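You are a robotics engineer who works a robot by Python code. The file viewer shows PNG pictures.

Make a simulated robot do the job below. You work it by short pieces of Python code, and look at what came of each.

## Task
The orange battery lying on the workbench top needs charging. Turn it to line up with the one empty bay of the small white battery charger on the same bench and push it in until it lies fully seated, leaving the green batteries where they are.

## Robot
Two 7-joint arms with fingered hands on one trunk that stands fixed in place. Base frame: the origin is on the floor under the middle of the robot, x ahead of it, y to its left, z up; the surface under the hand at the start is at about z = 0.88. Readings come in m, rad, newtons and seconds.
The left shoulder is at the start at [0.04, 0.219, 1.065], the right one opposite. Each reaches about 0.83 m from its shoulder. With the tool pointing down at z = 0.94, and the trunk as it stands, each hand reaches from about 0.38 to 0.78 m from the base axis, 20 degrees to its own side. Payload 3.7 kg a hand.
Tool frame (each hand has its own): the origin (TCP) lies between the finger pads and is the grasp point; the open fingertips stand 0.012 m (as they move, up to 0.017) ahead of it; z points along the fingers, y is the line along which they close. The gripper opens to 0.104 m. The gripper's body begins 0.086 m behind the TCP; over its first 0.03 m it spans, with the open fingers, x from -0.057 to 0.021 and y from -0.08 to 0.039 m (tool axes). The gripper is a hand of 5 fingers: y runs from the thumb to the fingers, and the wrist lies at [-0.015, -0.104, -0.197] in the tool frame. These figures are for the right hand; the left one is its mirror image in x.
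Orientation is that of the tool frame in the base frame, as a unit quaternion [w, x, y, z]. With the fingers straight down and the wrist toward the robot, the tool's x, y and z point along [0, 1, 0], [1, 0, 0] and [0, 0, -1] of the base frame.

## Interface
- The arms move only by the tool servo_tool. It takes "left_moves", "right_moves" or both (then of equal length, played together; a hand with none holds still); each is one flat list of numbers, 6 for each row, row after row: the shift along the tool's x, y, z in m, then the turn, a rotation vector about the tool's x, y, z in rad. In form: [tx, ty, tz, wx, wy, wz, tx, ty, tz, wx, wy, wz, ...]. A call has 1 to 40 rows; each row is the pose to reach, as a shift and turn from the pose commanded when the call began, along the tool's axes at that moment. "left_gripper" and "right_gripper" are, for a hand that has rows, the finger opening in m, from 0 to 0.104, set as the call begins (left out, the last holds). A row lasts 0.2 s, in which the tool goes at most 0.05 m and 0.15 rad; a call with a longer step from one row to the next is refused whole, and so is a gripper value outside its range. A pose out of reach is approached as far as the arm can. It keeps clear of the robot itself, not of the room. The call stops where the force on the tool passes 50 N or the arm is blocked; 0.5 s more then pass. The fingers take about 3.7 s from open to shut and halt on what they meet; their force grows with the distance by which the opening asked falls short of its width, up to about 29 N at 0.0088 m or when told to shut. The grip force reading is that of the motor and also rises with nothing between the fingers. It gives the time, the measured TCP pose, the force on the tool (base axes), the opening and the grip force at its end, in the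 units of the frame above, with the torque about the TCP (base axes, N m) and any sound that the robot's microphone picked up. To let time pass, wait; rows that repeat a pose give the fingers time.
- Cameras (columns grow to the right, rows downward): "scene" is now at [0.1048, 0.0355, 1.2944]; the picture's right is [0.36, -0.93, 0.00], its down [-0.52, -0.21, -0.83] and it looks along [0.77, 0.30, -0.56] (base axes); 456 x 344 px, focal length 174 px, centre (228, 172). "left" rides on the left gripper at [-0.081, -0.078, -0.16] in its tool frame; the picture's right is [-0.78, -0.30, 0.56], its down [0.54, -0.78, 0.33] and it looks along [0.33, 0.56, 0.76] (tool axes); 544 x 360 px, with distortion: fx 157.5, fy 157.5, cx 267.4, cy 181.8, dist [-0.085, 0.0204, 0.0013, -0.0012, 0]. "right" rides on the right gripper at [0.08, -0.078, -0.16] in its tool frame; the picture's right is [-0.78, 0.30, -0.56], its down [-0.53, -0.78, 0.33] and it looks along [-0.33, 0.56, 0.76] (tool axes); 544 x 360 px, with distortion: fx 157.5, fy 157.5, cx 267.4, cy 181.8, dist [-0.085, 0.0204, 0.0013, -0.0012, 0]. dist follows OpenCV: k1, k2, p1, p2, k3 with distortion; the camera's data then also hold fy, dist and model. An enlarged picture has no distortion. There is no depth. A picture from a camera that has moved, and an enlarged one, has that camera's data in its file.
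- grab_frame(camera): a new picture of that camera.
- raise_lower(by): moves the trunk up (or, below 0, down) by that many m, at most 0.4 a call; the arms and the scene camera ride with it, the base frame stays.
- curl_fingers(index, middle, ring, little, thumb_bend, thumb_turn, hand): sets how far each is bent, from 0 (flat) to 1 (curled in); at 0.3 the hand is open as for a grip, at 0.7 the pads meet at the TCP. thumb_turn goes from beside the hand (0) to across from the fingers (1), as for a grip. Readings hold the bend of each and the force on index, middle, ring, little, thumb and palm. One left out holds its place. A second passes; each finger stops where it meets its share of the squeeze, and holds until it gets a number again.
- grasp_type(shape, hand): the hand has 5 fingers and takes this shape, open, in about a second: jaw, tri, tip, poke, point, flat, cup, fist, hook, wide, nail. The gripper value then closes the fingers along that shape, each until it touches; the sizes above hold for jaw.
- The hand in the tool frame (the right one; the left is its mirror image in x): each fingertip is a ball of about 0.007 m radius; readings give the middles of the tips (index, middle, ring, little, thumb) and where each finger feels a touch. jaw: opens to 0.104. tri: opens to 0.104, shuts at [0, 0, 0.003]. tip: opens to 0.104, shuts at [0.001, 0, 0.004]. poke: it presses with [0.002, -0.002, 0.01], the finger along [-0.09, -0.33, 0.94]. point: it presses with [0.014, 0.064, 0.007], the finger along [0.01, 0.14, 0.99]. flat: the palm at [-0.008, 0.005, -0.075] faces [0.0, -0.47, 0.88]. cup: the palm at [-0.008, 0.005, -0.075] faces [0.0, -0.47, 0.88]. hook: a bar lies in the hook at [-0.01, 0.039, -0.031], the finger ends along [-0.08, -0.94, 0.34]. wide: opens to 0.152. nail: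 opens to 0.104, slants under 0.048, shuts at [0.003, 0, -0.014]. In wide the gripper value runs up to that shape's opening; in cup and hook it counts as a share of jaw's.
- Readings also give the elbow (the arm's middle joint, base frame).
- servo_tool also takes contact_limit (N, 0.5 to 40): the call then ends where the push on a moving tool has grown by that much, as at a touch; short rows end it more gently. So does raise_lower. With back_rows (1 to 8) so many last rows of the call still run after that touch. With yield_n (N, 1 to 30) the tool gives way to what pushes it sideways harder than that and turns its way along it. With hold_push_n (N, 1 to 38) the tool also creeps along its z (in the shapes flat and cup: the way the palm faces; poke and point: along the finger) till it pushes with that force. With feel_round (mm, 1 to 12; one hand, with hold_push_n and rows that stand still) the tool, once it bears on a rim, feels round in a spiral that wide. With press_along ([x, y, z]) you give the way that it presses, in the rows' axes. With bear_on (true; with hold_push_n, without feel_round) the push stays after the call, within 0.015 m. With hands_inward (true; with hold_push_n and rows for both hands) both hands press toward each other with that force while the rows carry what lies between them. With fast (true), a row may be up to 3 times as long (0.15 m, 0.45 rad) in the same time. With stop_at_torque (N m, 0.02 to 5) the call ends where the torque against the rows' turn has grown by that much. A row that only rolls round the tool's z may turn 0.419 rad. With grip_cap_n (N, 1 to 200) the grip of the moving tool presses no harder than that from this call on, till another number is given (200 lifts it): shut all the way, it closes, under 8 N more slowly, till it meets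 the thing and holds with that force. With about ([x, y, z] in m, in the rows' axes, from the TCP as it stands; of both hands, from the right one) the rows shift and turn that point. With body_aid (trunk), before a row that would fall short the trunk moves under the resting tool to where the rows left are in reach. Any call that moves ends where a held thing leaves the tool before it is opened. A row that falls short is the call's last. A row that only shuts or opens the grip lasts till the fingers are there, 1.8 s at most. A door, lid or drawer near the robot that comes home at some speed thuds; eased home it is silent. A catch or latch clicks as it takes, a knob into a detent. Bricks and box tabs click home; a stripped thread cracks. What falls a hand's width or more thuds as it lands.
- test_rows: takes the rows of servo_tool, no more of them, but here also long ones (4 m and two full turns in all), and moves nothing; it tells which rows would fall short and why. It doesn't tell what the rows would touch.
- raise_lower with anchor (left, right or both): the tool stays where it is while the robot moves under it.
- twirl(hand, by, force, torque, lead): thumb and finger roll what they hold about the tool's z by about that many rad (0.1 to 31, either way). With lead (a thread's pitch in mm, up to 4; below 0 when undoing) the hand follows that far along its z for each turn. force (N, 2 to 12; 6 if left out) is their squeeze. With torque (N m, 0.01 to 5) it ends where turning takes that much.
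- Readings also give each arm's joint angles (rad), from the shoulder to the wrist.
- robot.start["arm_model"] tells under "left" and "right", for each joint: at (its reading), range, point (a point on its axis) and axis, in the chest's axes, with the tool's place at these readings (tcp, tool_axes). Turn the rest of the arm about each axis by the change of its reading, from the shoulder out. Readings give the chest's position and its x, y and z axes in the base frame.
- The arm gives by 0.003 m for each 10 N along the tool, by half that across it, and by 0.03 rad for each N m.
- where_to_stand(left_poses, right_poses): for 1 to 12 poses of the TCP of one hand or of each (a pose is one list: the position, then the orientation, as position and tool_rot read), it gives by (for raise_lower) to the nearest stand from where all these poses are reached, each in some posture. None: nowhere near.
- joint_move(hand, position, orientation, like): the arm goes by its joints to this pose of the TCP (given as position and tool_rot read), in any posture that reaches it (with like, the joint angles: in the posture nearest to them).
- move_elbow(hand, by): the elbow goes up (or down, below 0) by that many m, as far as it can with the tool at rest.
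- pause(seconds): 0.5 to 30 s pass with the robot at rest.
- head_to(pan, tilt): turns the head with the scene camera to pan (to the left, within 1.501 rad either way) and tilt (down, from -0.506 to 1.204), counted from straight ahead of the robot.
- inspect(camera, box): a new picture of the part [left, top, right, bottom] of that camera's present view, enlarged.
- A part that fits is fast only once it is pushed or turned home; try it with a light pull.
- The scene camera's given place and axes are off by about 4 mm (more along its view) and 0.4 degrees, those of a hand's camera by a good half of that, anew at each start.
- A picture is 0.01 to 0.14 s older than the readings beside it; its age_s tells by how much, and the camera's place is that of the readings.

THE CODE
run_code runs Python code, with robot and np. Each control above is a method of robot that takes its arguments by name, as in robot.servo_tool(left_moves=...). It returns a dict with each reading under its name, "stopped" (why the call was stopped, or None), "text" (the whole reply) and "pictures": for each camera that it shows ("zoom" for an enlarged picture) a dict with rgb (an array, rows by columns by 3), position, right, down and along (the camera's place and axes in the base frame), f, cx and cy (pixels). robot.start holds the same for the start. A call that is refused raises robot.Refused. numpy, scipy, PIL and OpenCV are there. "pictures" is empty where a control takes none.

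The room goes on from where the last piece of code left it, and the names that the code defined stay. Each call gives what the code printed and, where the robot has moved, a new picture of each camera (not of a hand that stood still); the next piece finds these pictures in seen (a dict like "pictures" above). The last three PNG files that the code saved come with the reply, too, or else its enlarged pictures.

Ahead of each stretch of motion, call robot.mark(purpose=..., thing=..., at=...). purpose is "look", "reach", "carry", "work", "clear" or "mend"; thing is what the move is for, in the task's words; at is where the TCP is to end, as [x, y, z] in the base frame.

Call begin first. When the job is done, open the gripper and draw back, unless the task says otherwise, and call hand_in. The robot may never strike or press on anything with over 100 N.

Request:
begin()

```text
The code runs in /workdir/runs/start0.
time_s: 0.0
left_position: [0.4121, 0.4378, 1.1768]
left_tool_rot: [0.0, 0.707, 0.707, -0.001]
left_contact_force: [-0.1, 0.0, -0.7]
left_moment: [0.01, 0.04, 0.02]
left_grip_width: 0.1032
left_grip_force: 0.0
left_shape: jaw
left_bend: [0.3, 0.3, 0.3, 0.3, 0.3, 0.97]
left_finger forces: [0.0, 0.0, 0.1, 0.1, 0.0, 0.0]
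left_fingertips: [[-0.0059, 0.0578, 0.0031], [0.0107, 0.059, 0.0043], [0.028, 0.0595, -0.0002], [0.0431, 0.0569, -0.0193], [0.0003, -0.0587, 0.0019]]
left_joint angles: [-0.017, 2.063, 0.574, 1.518, 1.962, -1.45, 0.213]
left_elbow: [0.0584, 0.4961, 1.2284]
right_position: [0.4831, 0.0588, 1.0972]
right_tool_rot: [0.0, 0.707, 0.707, -0.001]
right_contact_force: [0.4, 0.7, -0.2]
right_moment: [0.03, 0.02, 0.02]
right_grip_width: 0.1035
right_grip_force: 0.1
right_shape: jaw
right_bend: [0.3, 0.3, 0.3, 0.3, 0.3, 0.97]
right_finger forces: [0.0, 0.0, 0.0, 0.1, 0.0, 0.0]
right_fingertips: [[0.0066, 0.0574, 0.0035], [-0.0108, 0.0591, 0.0047], [-0.0275, 0.0591, -0.0003], [-0.0428, 0.0565, -0.0202], [0.0001, -0.0596, 0.0025]]
right_joint angles: [2.117, 0.12, -1.506, 1.445, -1.674, 1.611, -1.822]
right_elbow: [0.3134, -0.2364, 1.232]
trunk travel left (down, up): [-0.303, 0.169]
chest position: [0.001, 0.0028, 1.0646]
chest axes: [[1.0, 0.0004, -0.0011], [-0.0004, 1.0, -0.0021], [0.0011, 0.0021, 1.0]]
head pan, tilt: [0.374, 0.593]
at 0 s; pictures: scene, right, left
```

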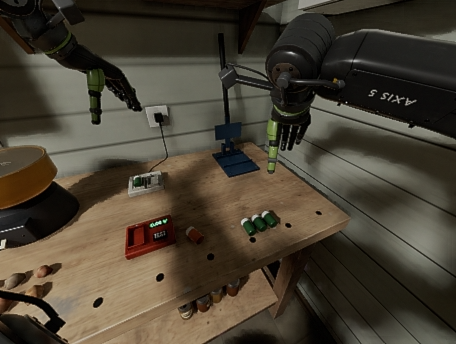

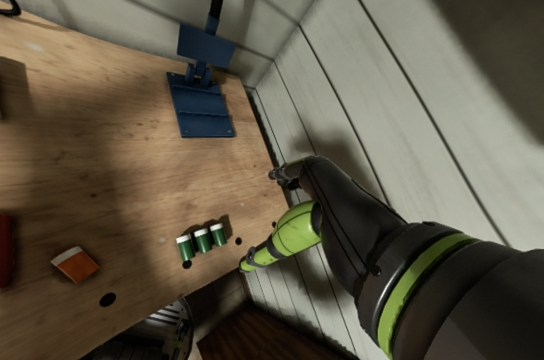

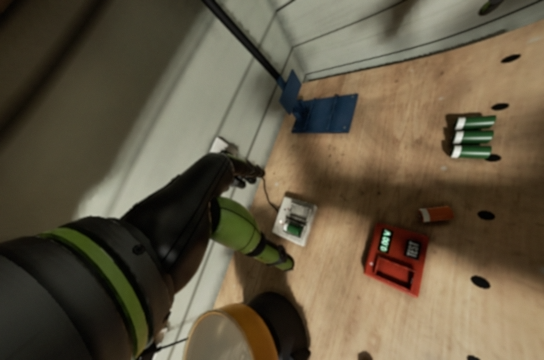

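```python
import numpy as np, cv2
from PIL import Image
print(robot.start.keys())
for k,p in robot.start['pictures'].items():
    print(k,{a:b for a,b in p.items() if a!='rgb'})
z1=robot.inspect(camera='scene',box=[115,157,181,207])
z2=robot.inspect(camera='scene',box=[165,212,225,257])
z3=robot.inspect(camera='left',box=[255,185,345,255])
for z in (z1,z2,z3):
    p=z['pictures']['zoom']; print(p['rgb'].shape,{a:b for a,b in p.items() if a!='rgb'})
print(robot.start['arm_model'])
```

```text
dict_keys(['stopped', 'text', 'time_s', 'left_position', 'left_tool_rot', 'left_contact_force', 'left_moment', 'left_grip_width', 'left_grip_force', 'left_shape', 'left_bend', 'left_finger forces', 'left_fingertips', 'left_joint angles', 'left_elbow', 'right_position', 'right_tool_rot', 'right_contact_force', 'right_moment', 'right_grip_width', 'right_grip_force', 'right_shape', 'right_bend', 'right_finger forces', 'right_fingertips', 'right_joint angles', 'right_elbow', 'trunk travel left (down, up)', 'chest position', 'chest axes', 'head pan, tilt', 'pictures', 'arm_model'])
scene {'position': array([0.1048, 0.0355, 1.2944]), 'right': array([ 0.3646, -0.9312,  0.0016]), 'down': array([-0.5212, -0.2055, -0.8283]), 'along': array([ 0.7716,  0.3011, -0.5603]), 'f': 174.3, 'cx': 228.0, 'cy': 172.0, 'age_s': 0.045}
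right {'position': array([0.4059, 0.1389, 1.2571]), 'right': array([ 0.296 , -0.7758,  0.5572]), 'down': array([-0.7766, -0.5352, -0.3324]), 'along': array([ 0.556 , -0.3344, -0.761 ]), 'f': 157.5, 'cx': 267.4, 'cy': 181.8, 'fy': 157.5, 'dist': array([-0.085 ,  0.0204,  0.0013, -0.0012,  0.    ]), 'model': 'radial', 'age_s': 0.025}
left {'position': array([0.3348, 0.358 , 1.3365]), 'right': array([-0.2955, -0.7769, -0.5559]), 'down': array([-0.777 ,  0.534 , -0.3332]), 'along': array([ 0.5557,  0.3334, -0.7615]), 'f': 157.5, 'cx': 267.4, 'cy': 181.8, 'fy': 157.5, 'dist': array([-0.085 ,  0.0204,  0.0013, -0.0012,  0.    ]), 'model': 'radial', 'age_s': 0.015}
(344, 456, 3) {'position': array([0.1048, 0.0355, 1.2944]), 'right': array([ 0.3646, -0.9312,  0.0016]), 'down': array([-0.5212, -0.2055, -0.8283]), 'along': array([ 0.7716,  0.3011, -0.5603]), 'f': 1199.4, 'cx': 778.4, 'cy': 103.2, 'age_s': 0.045}
(344, 456, 3) {'position': array([0.1048, 0.0355, 1.2944]), 'right': array([ 0.3646, -0.9312,  0.0016]), 'down': array([-0.5212, -0.2055, -0.8283]), 'along': array([ 0.7716,  0.3011, -0.5603]), 'f': 1325.0, 'cx': 478.8, 'cy': -303.0, 'age_s': 0.045}
(358, 544, 3) {'position': array([0.3348, 0.358 , 1.3365]), 'right': array([-0.2955, -0.7769, -0.5559]), 'down': array([-0.777 ,  0.534 , -0.3332]), 'along': array([ 0.5557,  0.3334, -0.7615]), 'f': 776.6, 'cx': 104.1, 'cy': -15.9, 'age_s': 0.015}
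{'left': {'at': [-0.01745, 2.06333, 0.57386, 1.51809, 1.96192, -1.45019, 0.21328], 'range': [[-1.15192, 2.96706], [-0.40143, 2.56563], [-2.56563, 2.56563], [0.03491, 2.51327], [-2.86234, 2.86234], [-2.00713, 2.00713], [-3.00197, 3.00197]], 'point': [[0.0389, 0.1483, 0.0009], [0.0389, 0.2169, 0.0011], [0.0396, 0.3006, 0.0463], [0.0583, 0.4909, 0.1609], [0.1369, 0.489, 0.2157], [0.3055, 0.447, 0.3129], [0.3386, 0.4471, 0.269]], 'axis': [[0.0, -1.0, -0.0021], [0.9999, 0.0, -0.0164], [-0.0078, -0.8801, -0.4747], [0.5307, 0.3987, -0.7479], [-0.8468, 0.211, -0.4883], [-0.1681, -0.9771, -0.1306], [-0.6028, -0.0029, 0.7979]], 'slides': [False, False, False, False, False, False, False], 'tcp': [0.4102, 0.4326, 0.1158], 'tool_axes': [[-0.0008, 1.0, 0.003], [1.0, 0.0008, 0.0013], [0.0012, 0.003, -1.0]]}, 'right': {'at': [2.11796, 0.12113, -1.5057, 1.44513, -1.67395, 1.61024, -1.82195], 'range': [[-1.15192, 2.96706], [-0.40143, 2.56563], [-2.56563, 2.56563], [0.03491, 2.51327], [-2.86234, 2.86234], [-2.00713, 2.00713], [-3.00197, 3.00197]], 'point': [[0.0389, -0.1529, 0.0003], [0.0389, -0.2214, 0.0002], [0.1195, -0.233, 0.0494], [0.309, -0.2403, 0.1666], [0.342, -0.1545, 0.1938], [0.3767, 0.038, 0.2305], [0.4099, 0.0382, 0.1866]], 'axis': [[0.0, -1.0, -0.0021], [0.5211, 0.0018, -0.8535], [0.8472, -0.1219, 0.5171], [-0.5267, -0.0664, 0.8474], [0.1745, 0.9672, 0.1843], [-0.7732, 0.2505, -0.5826], [0.6023, 0.0027, -0.7983]], 'slides': [False, False, False, False, False, False, False], 'tcp': [0.4813, 0.0537, 0.0334], 'tool_axes': [[0.0001, 1.0, 0.0034], [1.0, -0.0001, 0.0006], [0.0006, 0.0034, -1.0]]}}
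at 0 s; pictures: 002_zoom.png, 003_zoom.png, 004_zoom.png
```

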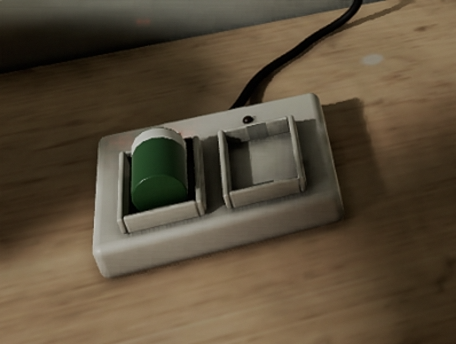

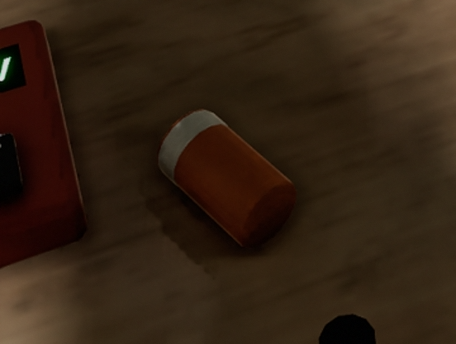

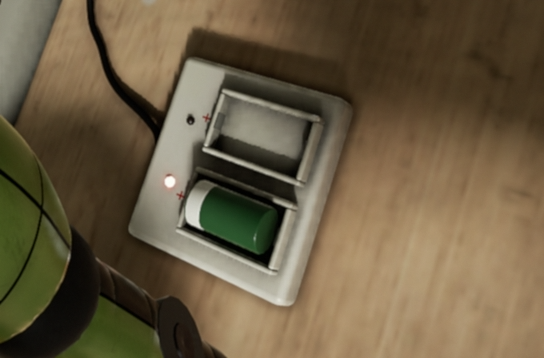

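```python
def zoom(cam,box,name=None,scale=2,gain=1.0):
    p=robot.inspect(camera=cam,box=box)['pictures']['zoom']
    if name:
        im=np.clip(255*(p['rgb']/255.)**(1/gain),0,255).astype(np.uint8)
        im=cv2.resize(im,None,fx=scale,fy=scale,interpolation=cv2.INTER_CUBIC)
        Image.fromarray(im).save(name)
    return p
A1=zoom('scene',[140,167,168,188],'a1.png',gain=1.4)
A2=zoom('left',[280,196,318,224],'a2.png',gain=1.2)
A3=zoom('left',[410,196,462,231],'a3.png',gain=1.4)
for p in (A1,A2,A3): print(p['rgb'].shape,p['f'],p['cx'],p['cy'])
```

```text
(344, 456, 3) 2789.4 1412.0 84.0
(358, 544, 3) 1976.9 -129.6 -178.7
(358, 544, 3) 1385.3 -1341.8 -122.7
at 0 s; pictures: a1.png, a2.png, a3.png
```

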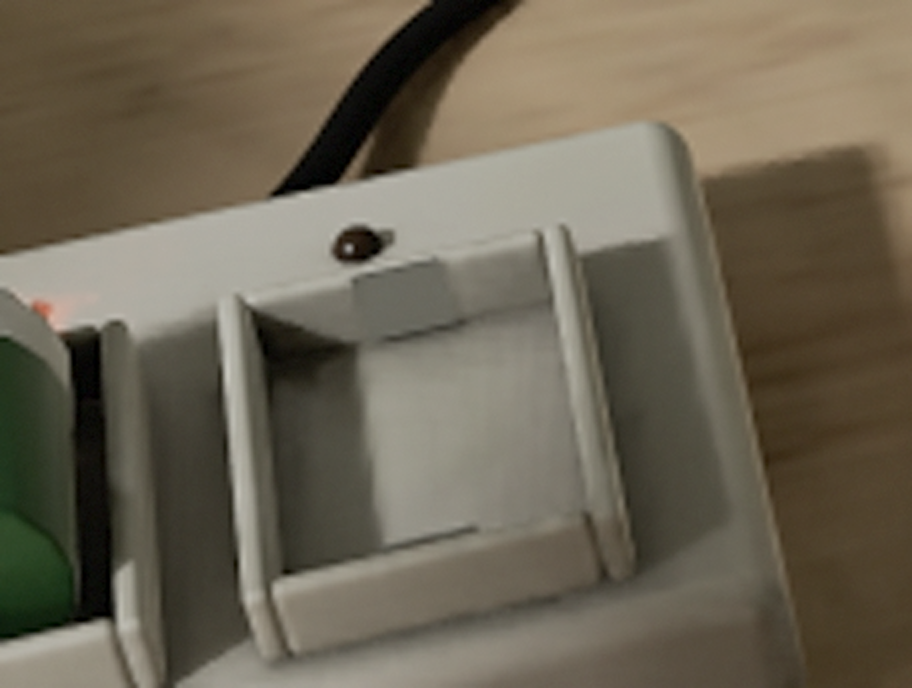

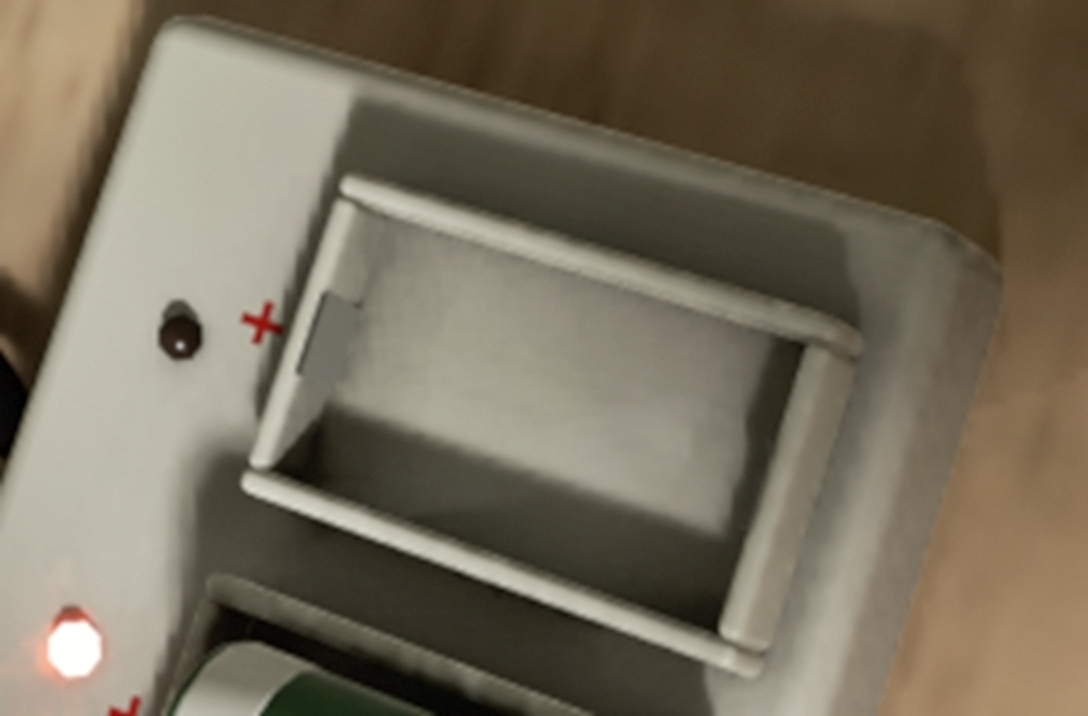

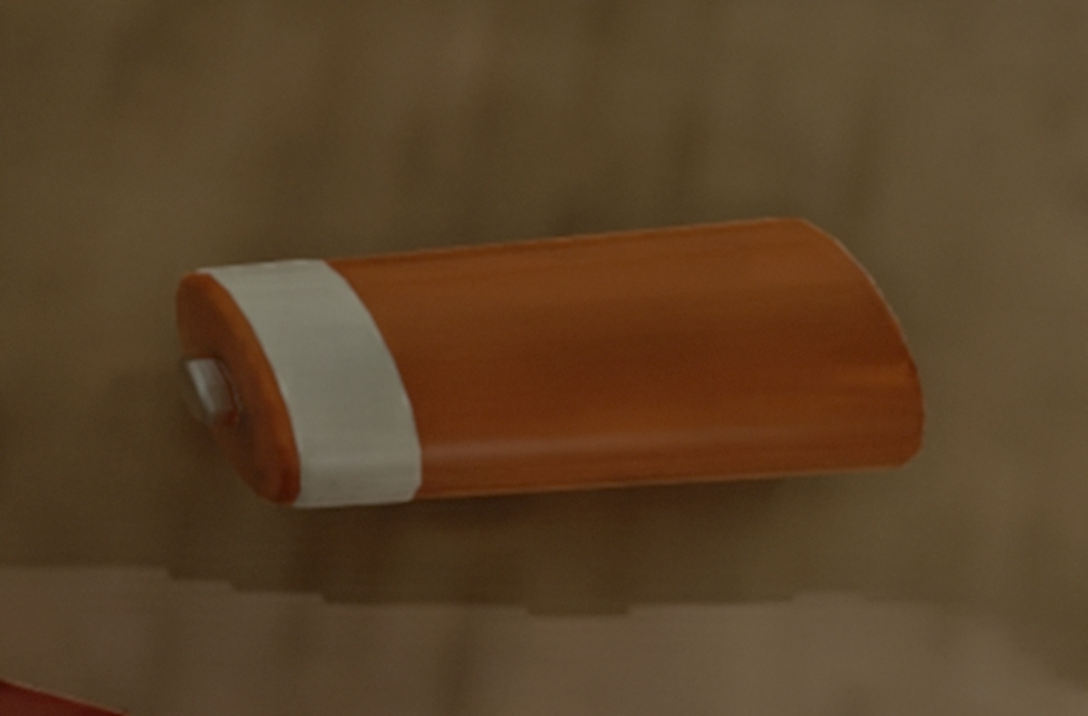

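```python
def ray(p,u,v,s=1):
    u=(u+0.5)/s-0.5; v=(v+0.5)/s-0.5
    x=(u-p['cx'])/p['f']; y=(v-p['cy'])/p.get('fy',p['f'])
    if 'dist' in p:
        xy=cv2.undistortPoints(np.array([[[x,y]]],float),np.eye(3),np.array(p['dist']))[0,0]; x,y=xy
    d=p['along']+x*p['right']+y*p['down']
    return np.array(p['position']),d/np.linalg.norm(d)
def onz(p,u,v,z,s=1):
    o,d=ray(p,u,v,s); return o+d*(z-o[2])/d[2]
def tri(*rays):
    M=np.zeros((3,3));b=np.zeros(3)
    for o,d in rays:
        P=np.eye(3)-np.outer(d,d);M+=P;b+=P@o
    X=np.linalg.solve(M,b)
    return X,[float(np.linalg.norm((np.eye(3)-np.outer(d,d))@(X-o))) for o,d in rays]
def proj(p,X,s=1):
    X=np.atleast_2d(X)-p['position']
    z=X@p['along'];x=X@p['right']/z;y=X@p['down']/z
    if 'dist' in p:
        k1,k2,p1,p2,k3=p['dist'];r2=x*x+y*y;k=1+k1*r2+k2*r2*r2
        x,y=x*k+2*p1*x*y+p2*(r2+2*x*x),y*k+p1*(r2+2*y*y)+2*p2*x*y
    return (np.c_[x*p['f']+p['cx'],y*p.get('fy',p['f'])+p['cy']]+0.5)*s-0.5
np.set_printoptions(precision=4,suppress=True,linewidth=160)
pairs={'far right rail':((555,229),(350,183)),'far left rail':((229,297),(250,481)),'near left rail':((256,597),(738,662)),'near right rail':((610,512),(835,330)),'led':((357,243),(180,337)),
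 'plate TL':((352,278),(299,373)),'plate TR':((437,258),(326,293)),'plate BR':((463,322),(362,306))}
for k,(a,b) in pairs.items():
    print(k,*tri(ray(A1,*a,2),ray(A2,*b,2)))
B1=zoom('scene',[180,223,210,246],'b1.png',gain=1.8)
B2=zoom('right',[42,240,112,288],'b2.png',gain=1.4)
B3=zoom('left',[275,210,313,238],'b3.png',gain=1.5)
for p in (B1,B2,B3): print(p['rgb'].shape,p['f'],p['cx'],p['cy'])
```

```text
far right rail [0.5284 0.4975 0.9053] [0.001898008928333738, 0.0018980089283338298]
far left rail [0.502  0.5243 0.9052] [0.0015369764049516404, 0.0015369764049514437]
near left rail [0.4562 0.4786 0.9062] [0.001248470145612593, 0.0012484701456127636]
near right rail [0.4834 0.4522 0.9064] [0.0014785994499525964, 0.0014785994499528347]
led [0.5264 0.5292 0.8962] [0.0016939823339114596, 0.001693982333911628]
plate TL [0.5106 0.5131 0.9054] [0.0016958877880196553, 0.001695887788019647]
plate TR [0.5173 0.5058 0.9059] [0.0018742943223399803, 0.0018742943223399248]
plate BR [0.5179 0.5055 0.896 ] [0.0017012985326363024, 0.0017012985326363662]
(344, 456, 3) 2607.5 721.6 -762.8
(358, 544, 3) 1068.1 1666.8 -423.5
(358, 544, 3) 1957.0 -64.3 -351.3
at 0 s; pictures: b1.png, b2.png, b3.png
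```

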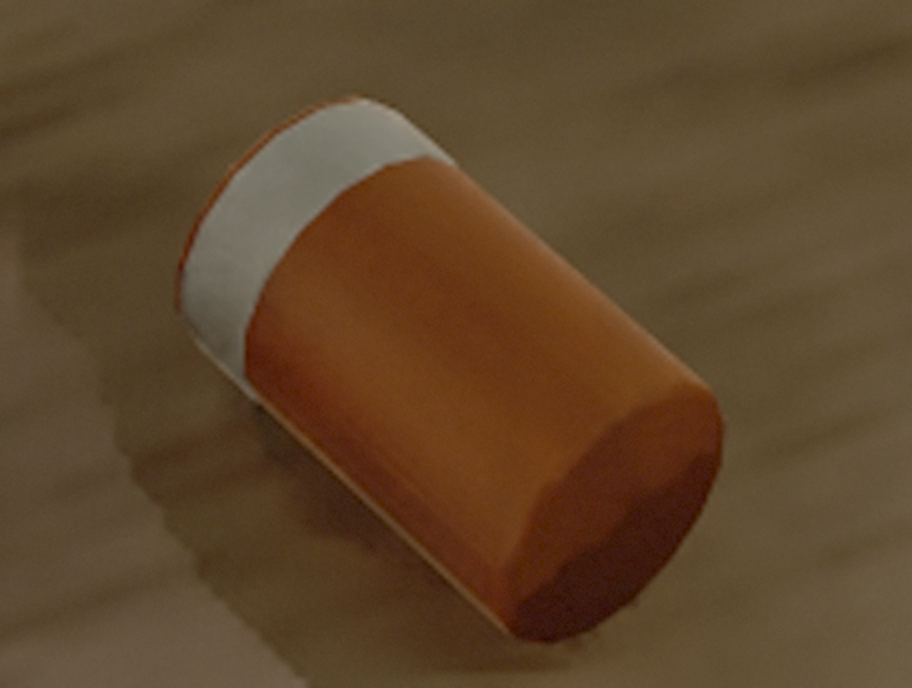

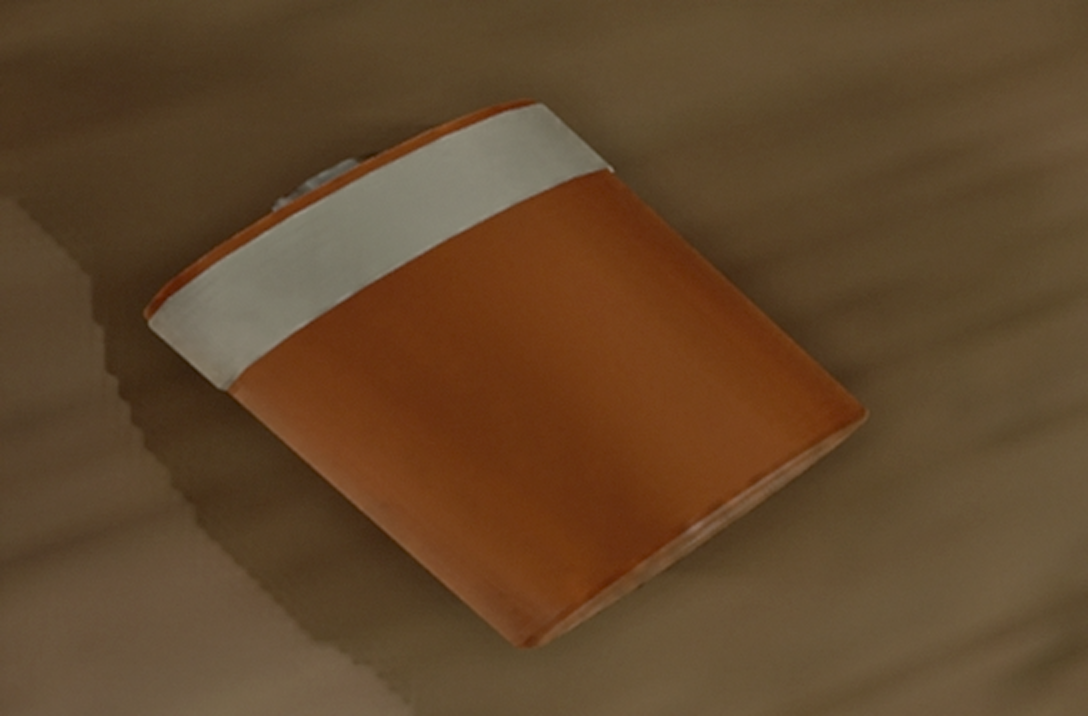

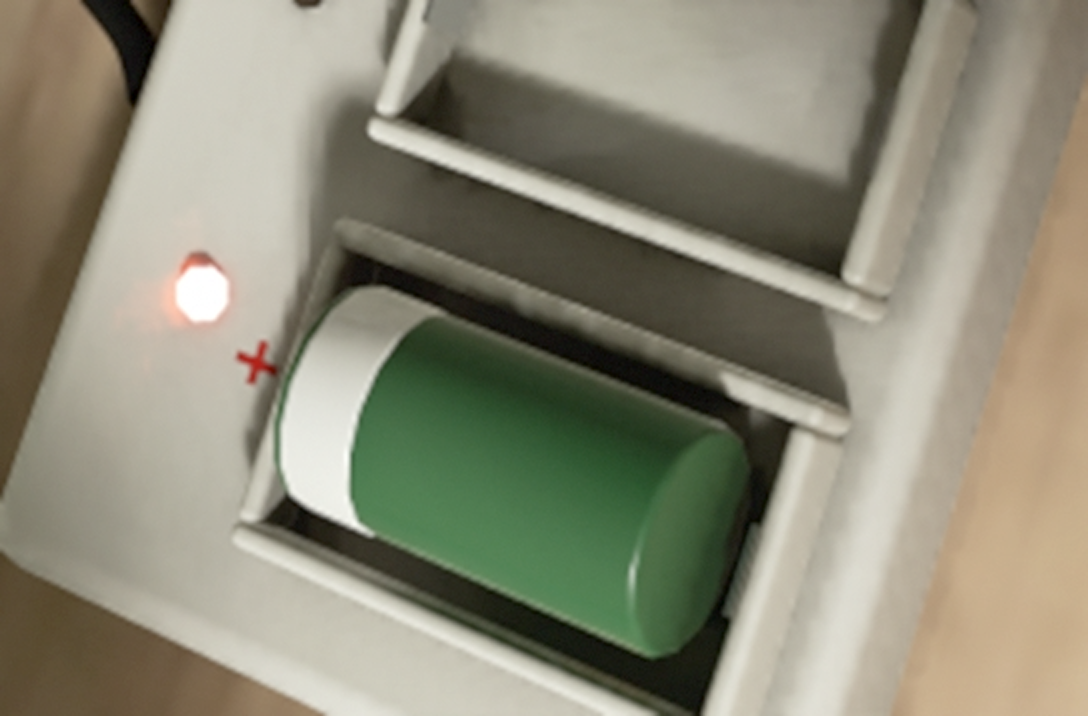

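```python
from scipy.optimize import least_squares
from scipy.spatial import ConvexHull
def cylpts(c,yaw,L,r,pitch=0,n=72):
    a=np.array([np.cos(yaw)*np.cos(pitch),np.sin(yaw)*np.cos(pitch),np.sin(pitch)]);b=np.array([-np.sin(yaw),np.cos(yaw),0]);u=np.cross(a,b)
    t=np.linspace(0,2*np.pi,n,endpoint=False)
    ring=r*(np.outer(np.cos(t),b)+np.outer(np.sin(t),u))
    return np.r_[c+a*L/2+ring,c-a*L/2+ring]
def sil_res(p,pts3,obs,s=2):
    uv=proj(p,pts3,s);h=ConvexHull(uv)
    return (np.array(obs)@h.equations[:,:2].T+h.equations[:,2]).max(1)
obsB1=[(360,96),(300,115),(230,170),(185,250),(178,300),(300,440),(400,535),(500,628),(550,642),(630,600),(700,510),(722,430),(700,382),(600,290),(500,202)]
obsB2=[(147,315),(230,237),(430,128),(520,100),(700,255),(800,350),(867,412),(700,548),(530,646),(400,538),(300,450)]
obsA3=[(190,272),(177,310),(280,502),(500,493),(700,478),(895,466),(922,410),(900,325),(850,250),(790,218),(600,234),(400,254)]
def f(x):
    P=cylpts(x[:3],x[3],x[4],x[5])
    r=[]
    for i,(p,o,sg) in enumerate(((B1,obsB1,.005),(B2,obsB2,.003),(A3,obsA3,.003))):
        d=x[6+3*i:9+3*i]
        r+=list(sil_res(p,P+d,o)/2)+list(d/sg)
    return np.array(r)
x0=np.r_[onz(B1,450,370,0.885,2),1.5,0.05,0.013,np.zeros(9)]
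s=least_squares(f,x0,x_scale=np.r_[[.001]*3,.02,.001,.001,[.001]*9]);print(s.x,np.degrees(s.x[3]),np.abs(s.fun).max())
bat=s.x.copy()
C1=zoom('left',[298,203,316,232],'c1.png',gain=1.8)
C2=zoom('scene',[126,170,152,194],'c2.png',gain=1.6)
C3=zoom('right',[0,50,60,130],'c3.png',gain=1.4)
```

```text
[ 0.3471  0.2231  0.8927  1.2047  0.0463  0.0128 -0.0001  0.0033 -0.0043 -0.0004 -0.0018  0.0004  0.0005  0.0006  0.0011] 69.0224981835273 2.79284346767804
at 0 s; pictures: c1.png, c2.png, c3.png
```

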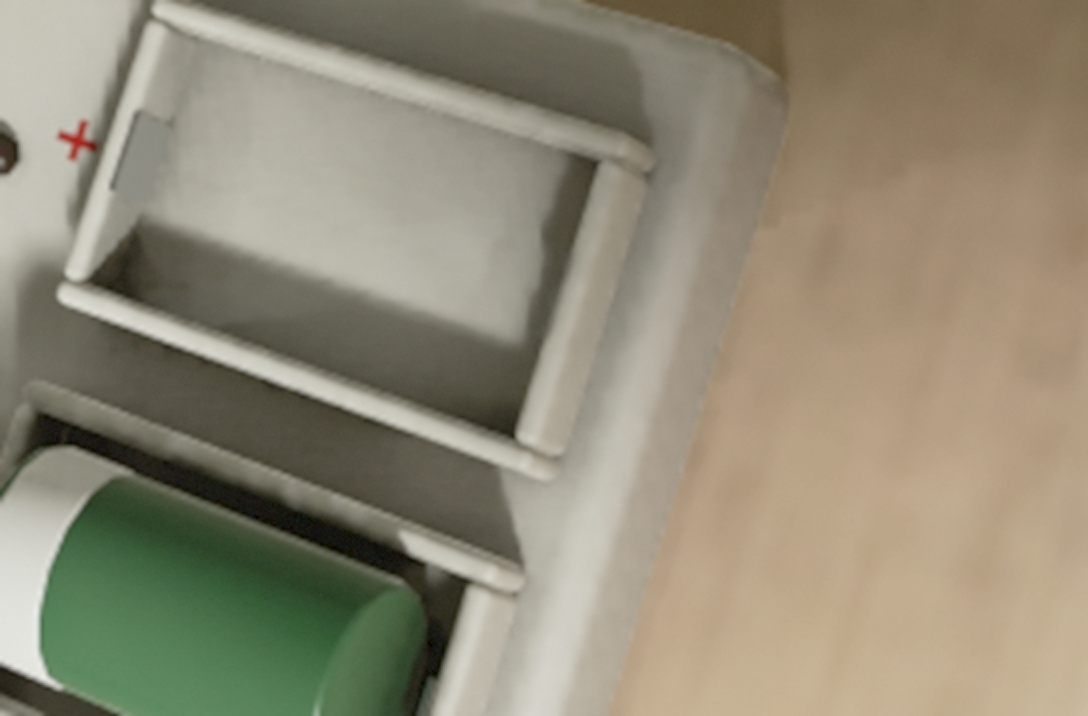

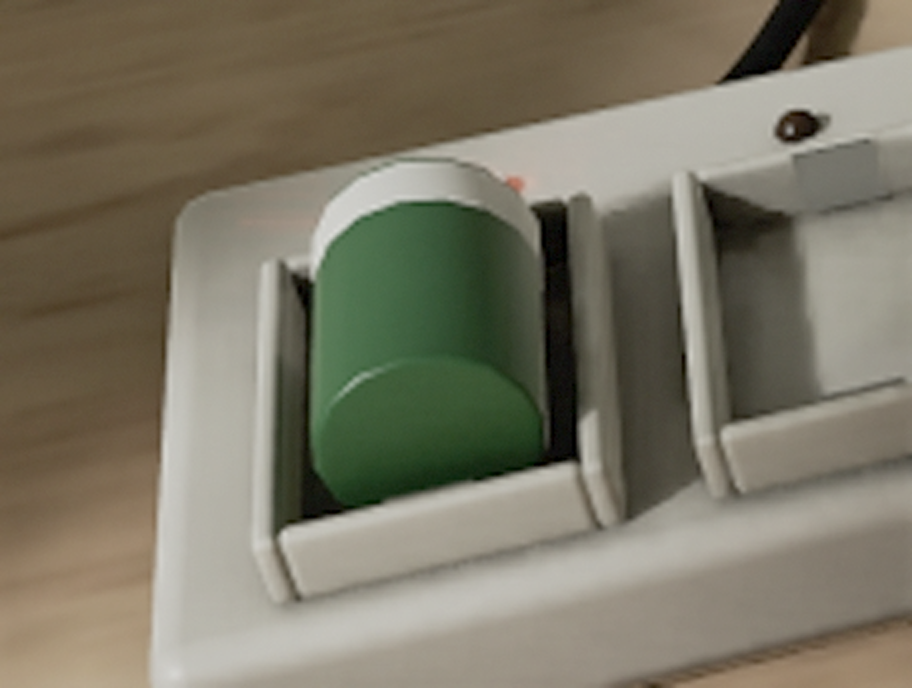

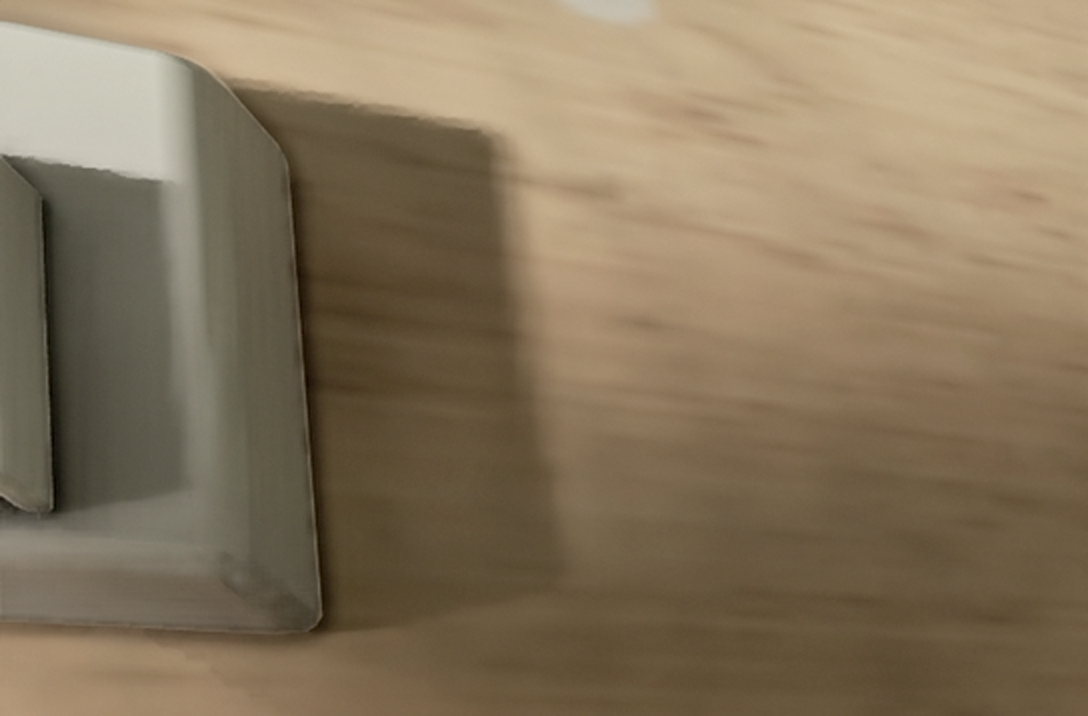

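```python
from scipy.spatial.transform import Rotation as Rot
obsG_l=[(370,286),(320,318),(285,375),(277,430),(290,495),(450,568),(550,614),(650,657),(700,622),(735,550),(750,480),(725,425),(600,372),(500,333)]
obsG_s=[(420,156),(350,178),(315,235),(311,330),(311,430),(330,485),(547,430),(543,330),(538,235),(495,180)]
def f(x):
    P=cylpts(x[:3],x[3],x[4],x[5]);r=[]
    for i,(p,o,sg) in enumerate(((C2,obsG_s,.005),(B3,obsG_l,.003))):
        d=x[6+3*i:9+3*i]
        r+=list(sil_res(p,P+d,o)/2)+list(d/sg)
    return np.array(r)
s=least_squares(f,np.r_[0.455,0.525,0.907,0.8,0.047,0.013,np.zeros(6)],x_scale=np.r_[[.001]*3,.02,.001,.001,[.001]*6]);print('green',s.x,np.degrees(s.x[3]),np.abs(s.fun).max())
# top-down rectified views
def rect(p,c,half,z,n=600):
    g=np.linspace(half,-half,n);X,Y=np.meshgrid(g,g,indexing='ij')
    uv=proj(p,np.c_[c[0]+X.ravel(),c[1]+Y.ravel(),np.full(n*n,z)]).reshape(n,n,2).astype(np.float32)
    return cv2.remap(p['rgb'],uv[...,0],uv[...,1],cv2.INTER_CUBIC)
D1=zoom('scene',[115,200,215,270],'d1.png',gain=1.6);D2=zoom('left',[350,195,470,300],'d2.png',gain=1.3)
Image.fromarray(np.hstack([rect(D1,(0.35,0.26),0.15,0.88),rect(D2,(0.35,0.26),0.15,0.88)])).save('d3.png')
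def Rq(q): return Rot.from_quat([q[1],q[2],q[3],q[0]])
def qR(R): q=R.as_quat(); return [q[3],q[0],q[1],q[2]]
def Rdown(yawx):  # tool x heading
    x=np.array([np.cos(yawx),np.sin(yawx),0]);z=np.array([0,0,-1.]);return Rot.from_matrix(np.c_[x,np.cross(z,x),z])
def rows(p0,R0,poses):
    out=[]
    for p,R in poses: out+=list(R0.inv().apply(np.array(p)-p0))+list((R0.inv()*R).as_rotvec())
    return [float(v) for v in out]
p0=np.array(robot.start['left_position']);R0=Rq(robot.start['left_tool_rot'])
Rg=Rdown(np.radians(69));Rb=Rdown(np.radians(45))
way=[((0.347,0.223,0.96),Rg),((0.347,0.223,0.895),Rg),((0.347,0.223,0.97),Rg),((0.492,0.488,0.96),Rb),((0.492,0.488,0.91),Rb)]
print(robot.test_rows(left_moves=rows(p0,R0,way))['text'])
print(robot.where_to_stand(left_poses=[list(p)+[float(v) for v in qR(R)] for p,R in way])['text'])
```

```text
green [ 0.4538  0.5171  0.9217  0.7871  0.0447  0.0128 -0.0013  0.0017 -0.0085  0.0005 -0.0006  0.0031] 45.09710301279313 2.688165856904135
left hand would fall short: row 2 (row 2: joint 4 at its end (1 is at the shoulder); short by 0.022 m and 0.0 rad; another posture of the arm reaches the last pose; with body_aid the robot looks for a place from which the rows are in reach)
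left fingertips at the last pose, as now bent (base frame): [[0.529, 0.442, 0.909], [0.541, 0.453, 0.908], [0.554, 0.464, 0.912], [0.562, 0.477, 0.931], [0.45, 0.529, 0.91]]
by: -0.1
at 0 s; pictures: scene, d1.png, d2.png, d3.png
```

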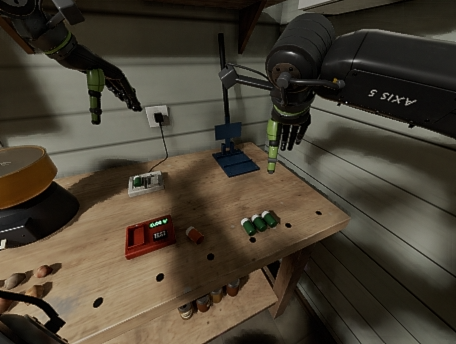

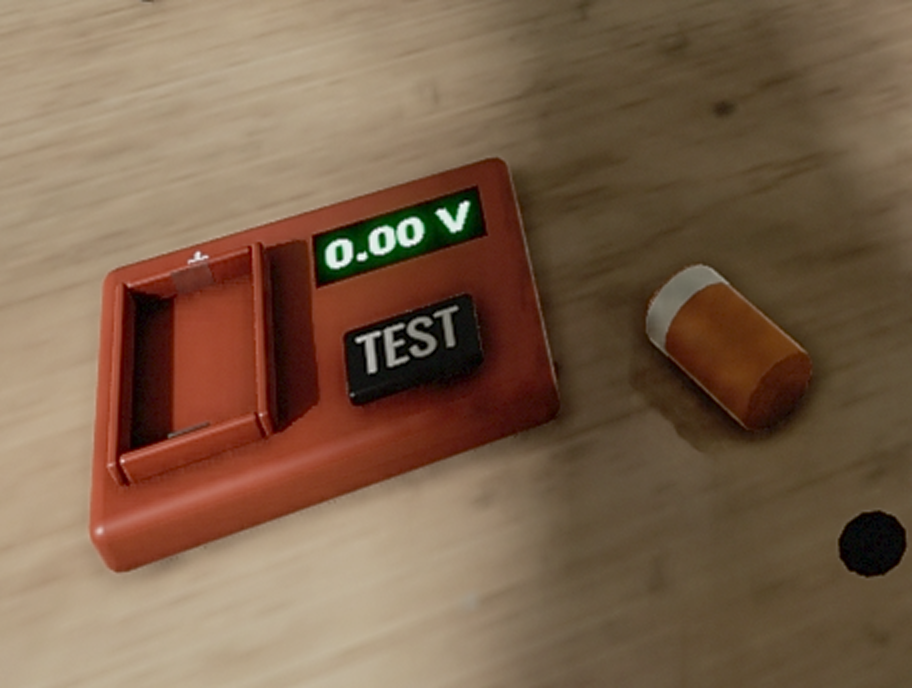

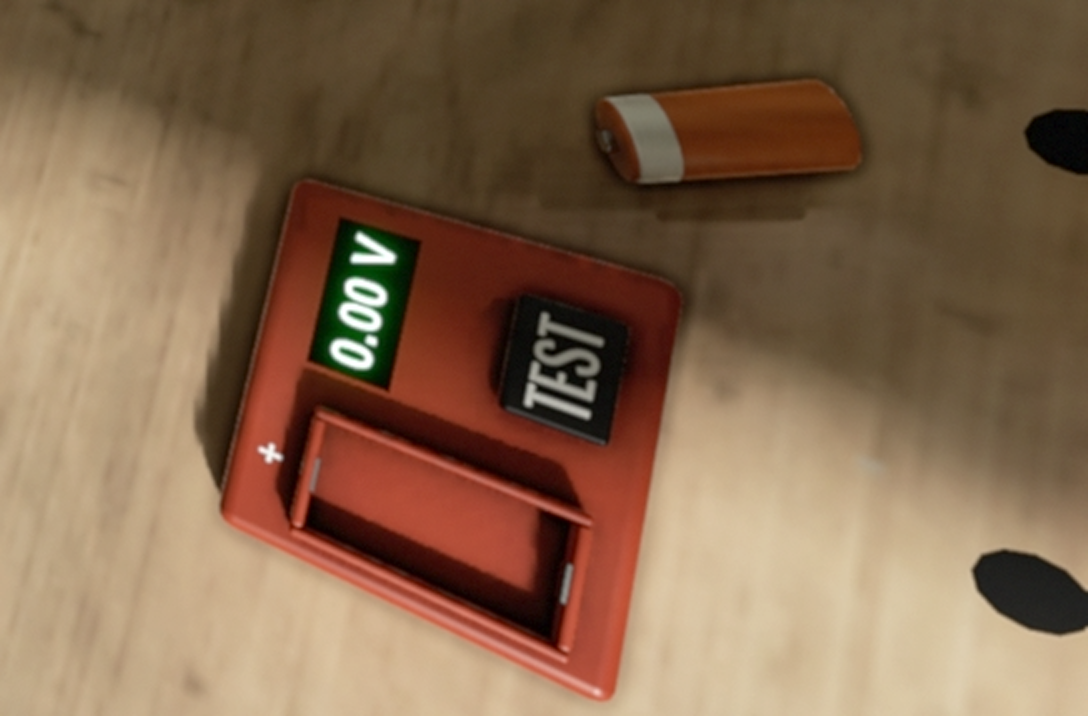

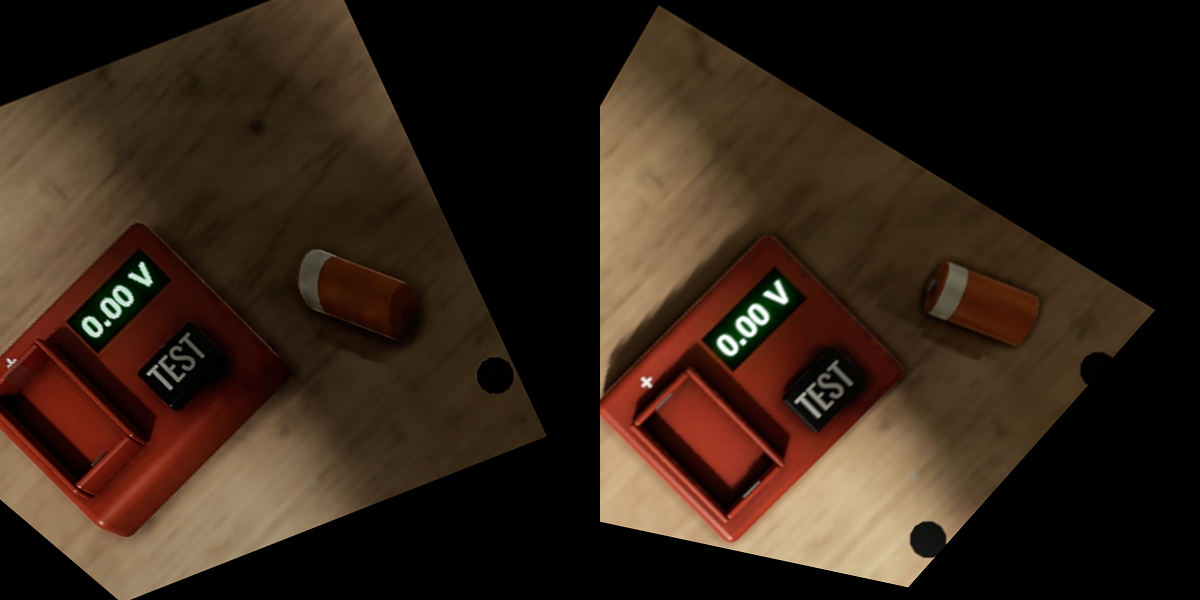

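```python
E1=zoom('scene',[0,120,110,260],'e1.png',gain=1.6);E2=zoom('left',[160,260,330,360],'e2.png',gain=1.3);E3=zoom('scene',[0,0,456,344],'e3.png',gain=1.7)
for t in (8,10,12,15):
    for sgn in (1,-1):
        Rt=Rg*Rot.from_rotvec([sgn*np.radians(t),0,0])
        w=Rt.apply([0.015,-0.104,-0.197])
        if w[2]<0.197: continue
        way=[((0.347,0.223,0.96),Rt),((0.347,0.223,0.897),Rt),((0.347,0.223,0.97),Rt),((0.492,0.488,0.96),Rb),((0.492,0.488,0.91),Rb)]
        r=robot.test_rows(left_moves=rows(p0,R0,way))
        print(t,sgn,w,r['text'])
print(r.keys())
```

```text
8 1 [-0.0652  0.0411  0.2096] every row is in reach
left fingertips at the last pose, as now bent (base frame): [[0.529, 0.442, 0.909], [0.541, 0.453, 0.908], [0.554, 0.464, 0.912], [0.562, 0.477, 0.931], [0.45, 0.529, 0.91]]
10 1 [-0.0583  0.0384  0.2121] every row is in reach
left fingertips at the last pose, as now bent (base frame): [[0.529, 0.442, 0.909], [0.541, 0.453, 0.908], [0.554, 0.464, 0.912], [0.562, 0.477, 0.931], [0.45, 0.529, 0.91]]
12 1 [-0.0514  0.0358  0.2143] every row is in reach
left fingertips at the last pose, as now bent (base frame): [[0.529, 0.442, 0.909], [0.541, 0.453, 0.908], [0.554, 0.464, 0.912], [0.562, 0.477, 0.931], [0.45, 0.529, 0.91]]
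15 1 [-0.0408  0.0317  0.2172] every row is in reach
left fingertips at the last pose, as now bent (base frame): [[0.529, 0.442, 0.909], [0.541, 0.453, 0.908], [0.554, 0.464, 0.912], [0.562, 0.477, 0.931], [0.45, 0.529, 0.91]]
dict_keys(['stopped', 'text', 'every row is in reach', 'left fingertips at the last pose, as now bent (base frame)', 'pictures'])
at 0 s; pictures: scene, e1.png, e2.png, e3.png
```

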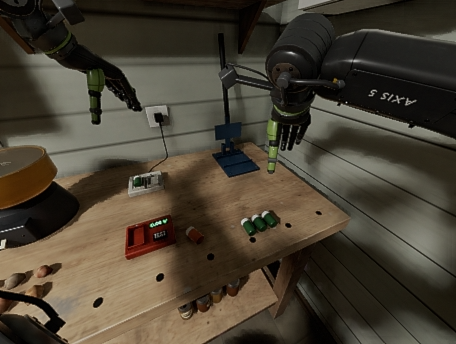

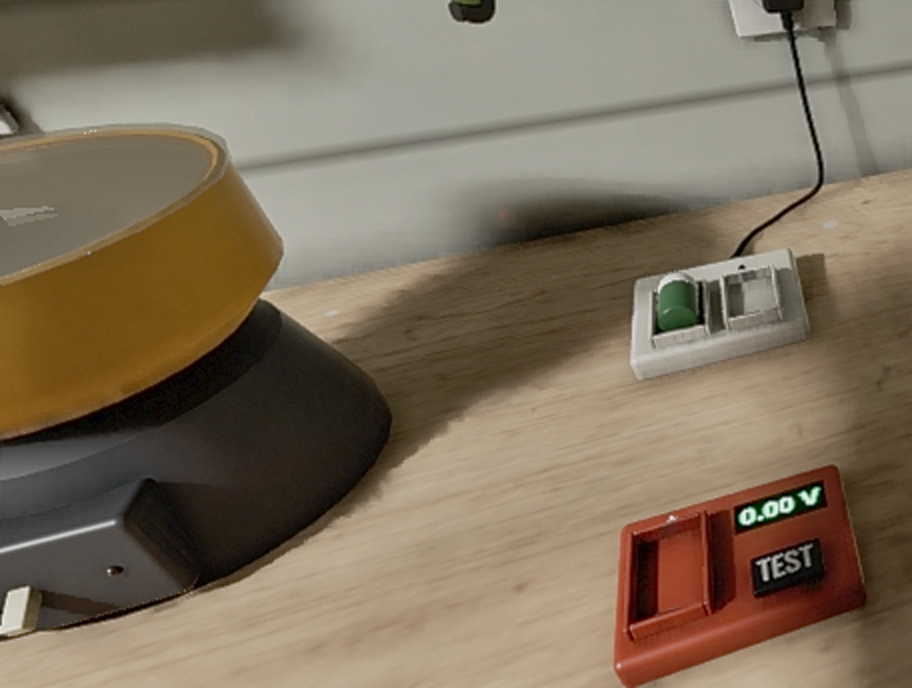

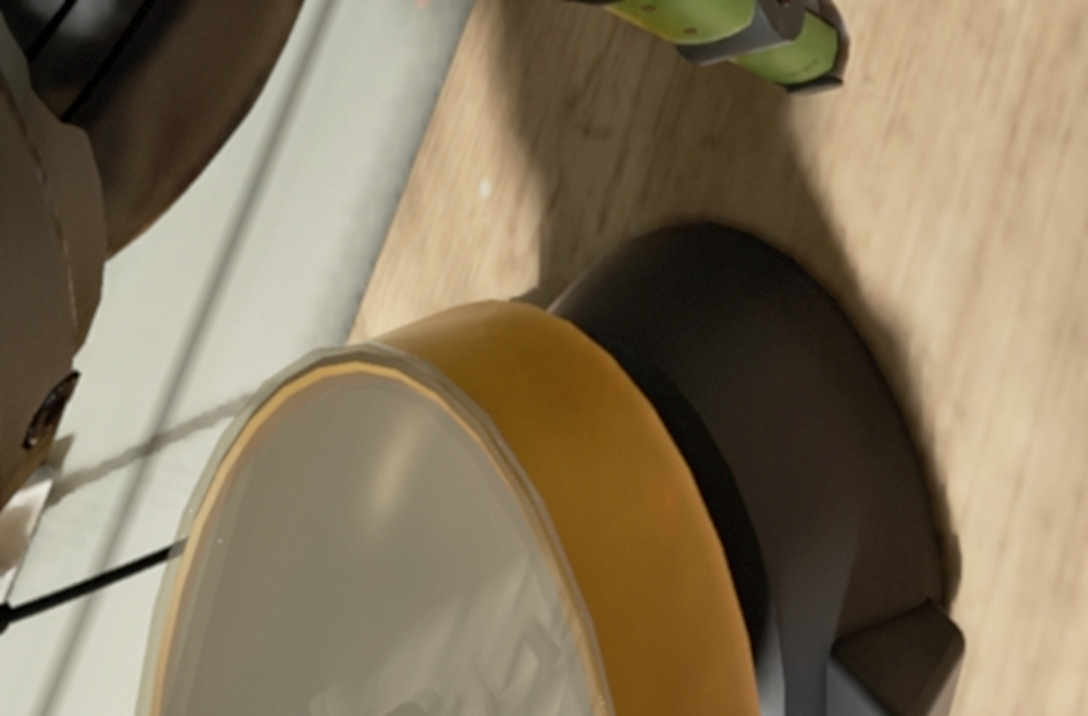

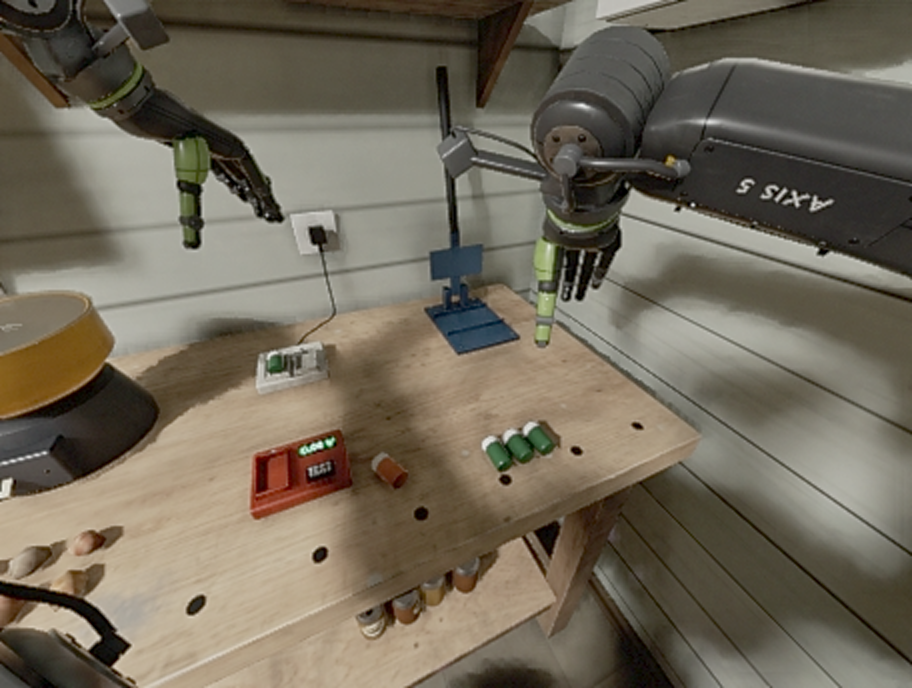

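```python
print('spot',tri(ray(E1,332,313,2),ray(E2,486,188,2)))
print('tumbler box corner',tri(ray(E1,150,480,2),ray(E2,835,645,2)))
pts=np.array([onz(E2,*q,0.88,2) for q in [(700,222),(800,270),(870,360),(920,470),(942,580)]]+[onz(E1,*q,0.88,2) for q in [(392,425),(340,500),(250,565),(60,627)]])
s=least_squares(lambda x:np.linalg.norm(pts[:,:2]-x[:2],axis=1)-x[2],[0.2,0.7,0.12]);print('base',s.x,s.fun)
def f(x):
    P=np.array([onz(E2,*q,x[3],2) for q in [(360,345),(260,395),(190,510),(150,650),(470,390),(560,540),(605,680)]]+[onz(E1,*q,x[3],2) for q in [(100,127),(200,130),(230,160),(170,220),(40,275)]])
    return np.linalg.norm(P[:,:2]-x[:2],axis=1)-x[2]
s=least_squares(f,[0.2,0.7,0.1,1.05]);print('top',s.x,s.fun)
S0=z1['pictures']['zoom'];L0=z3['pictures']['zoom']
print('spot by charger',tri(ray(S0,372,60),ray(L0,150,0)))
print('charger near right foot',tri(ray(S0,342,219),ray(A2,1001,270,2)),tri(ray(C3,320,630,2),ray(A2,1001,270,2)))
print('near right rail foot',tri(ray(C3,50,512,2),ray(A2,862,342,2)))
print('wall line',onz(E3,200,345,0.88,2),onz(E3,400,303,0.88,2))
```

```text
spot (array([0.3815, 0.8238, 0.8694]), [0.0004019159480419888, 0.0004019159480420944])
tumbler box corner (array([0.2053, 0.6232, 0.9429]), [0.00034870390447902625, 0.00034870390447909954])
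base [0.2322 0.7033 0.101 ] [ 0.0007 -0.0015 -0.003  -0.0019 -0.0015  0.0008  0.0025  0.0046 -0.0007]
top [0.2295 0.7125 0.1077 1.0696] [-0.0017 -0.0016 -0.0005  0.      0.0005 -0.0013 -0.0024  0.0019  0.0008  0.0003  0.0042 -0.0002]
spot by charger (array([0.6365, 0.5315, 0.8721]), [0.0011673850596627977, 0.0011673850596627103])
charger near right foot (array([0.4897, 0.4381, 0.8775]), [0.002042178016771066, 0.0020421780167712176]) (array([0.4897, 0.4363, 0.88  ]), [0.0008098163062238573, 0.0008098163062237878])
near right rail foot (array([0.4831, 0.4503, 0.9005]), [0.0007965913026043381, 0.0007965913026042719])
wall line [0.4749 0.7617 0.88  ] [0.7996 0.4629 0.88  ]
at 0 s; pictures: none, as the robot has not moved
```

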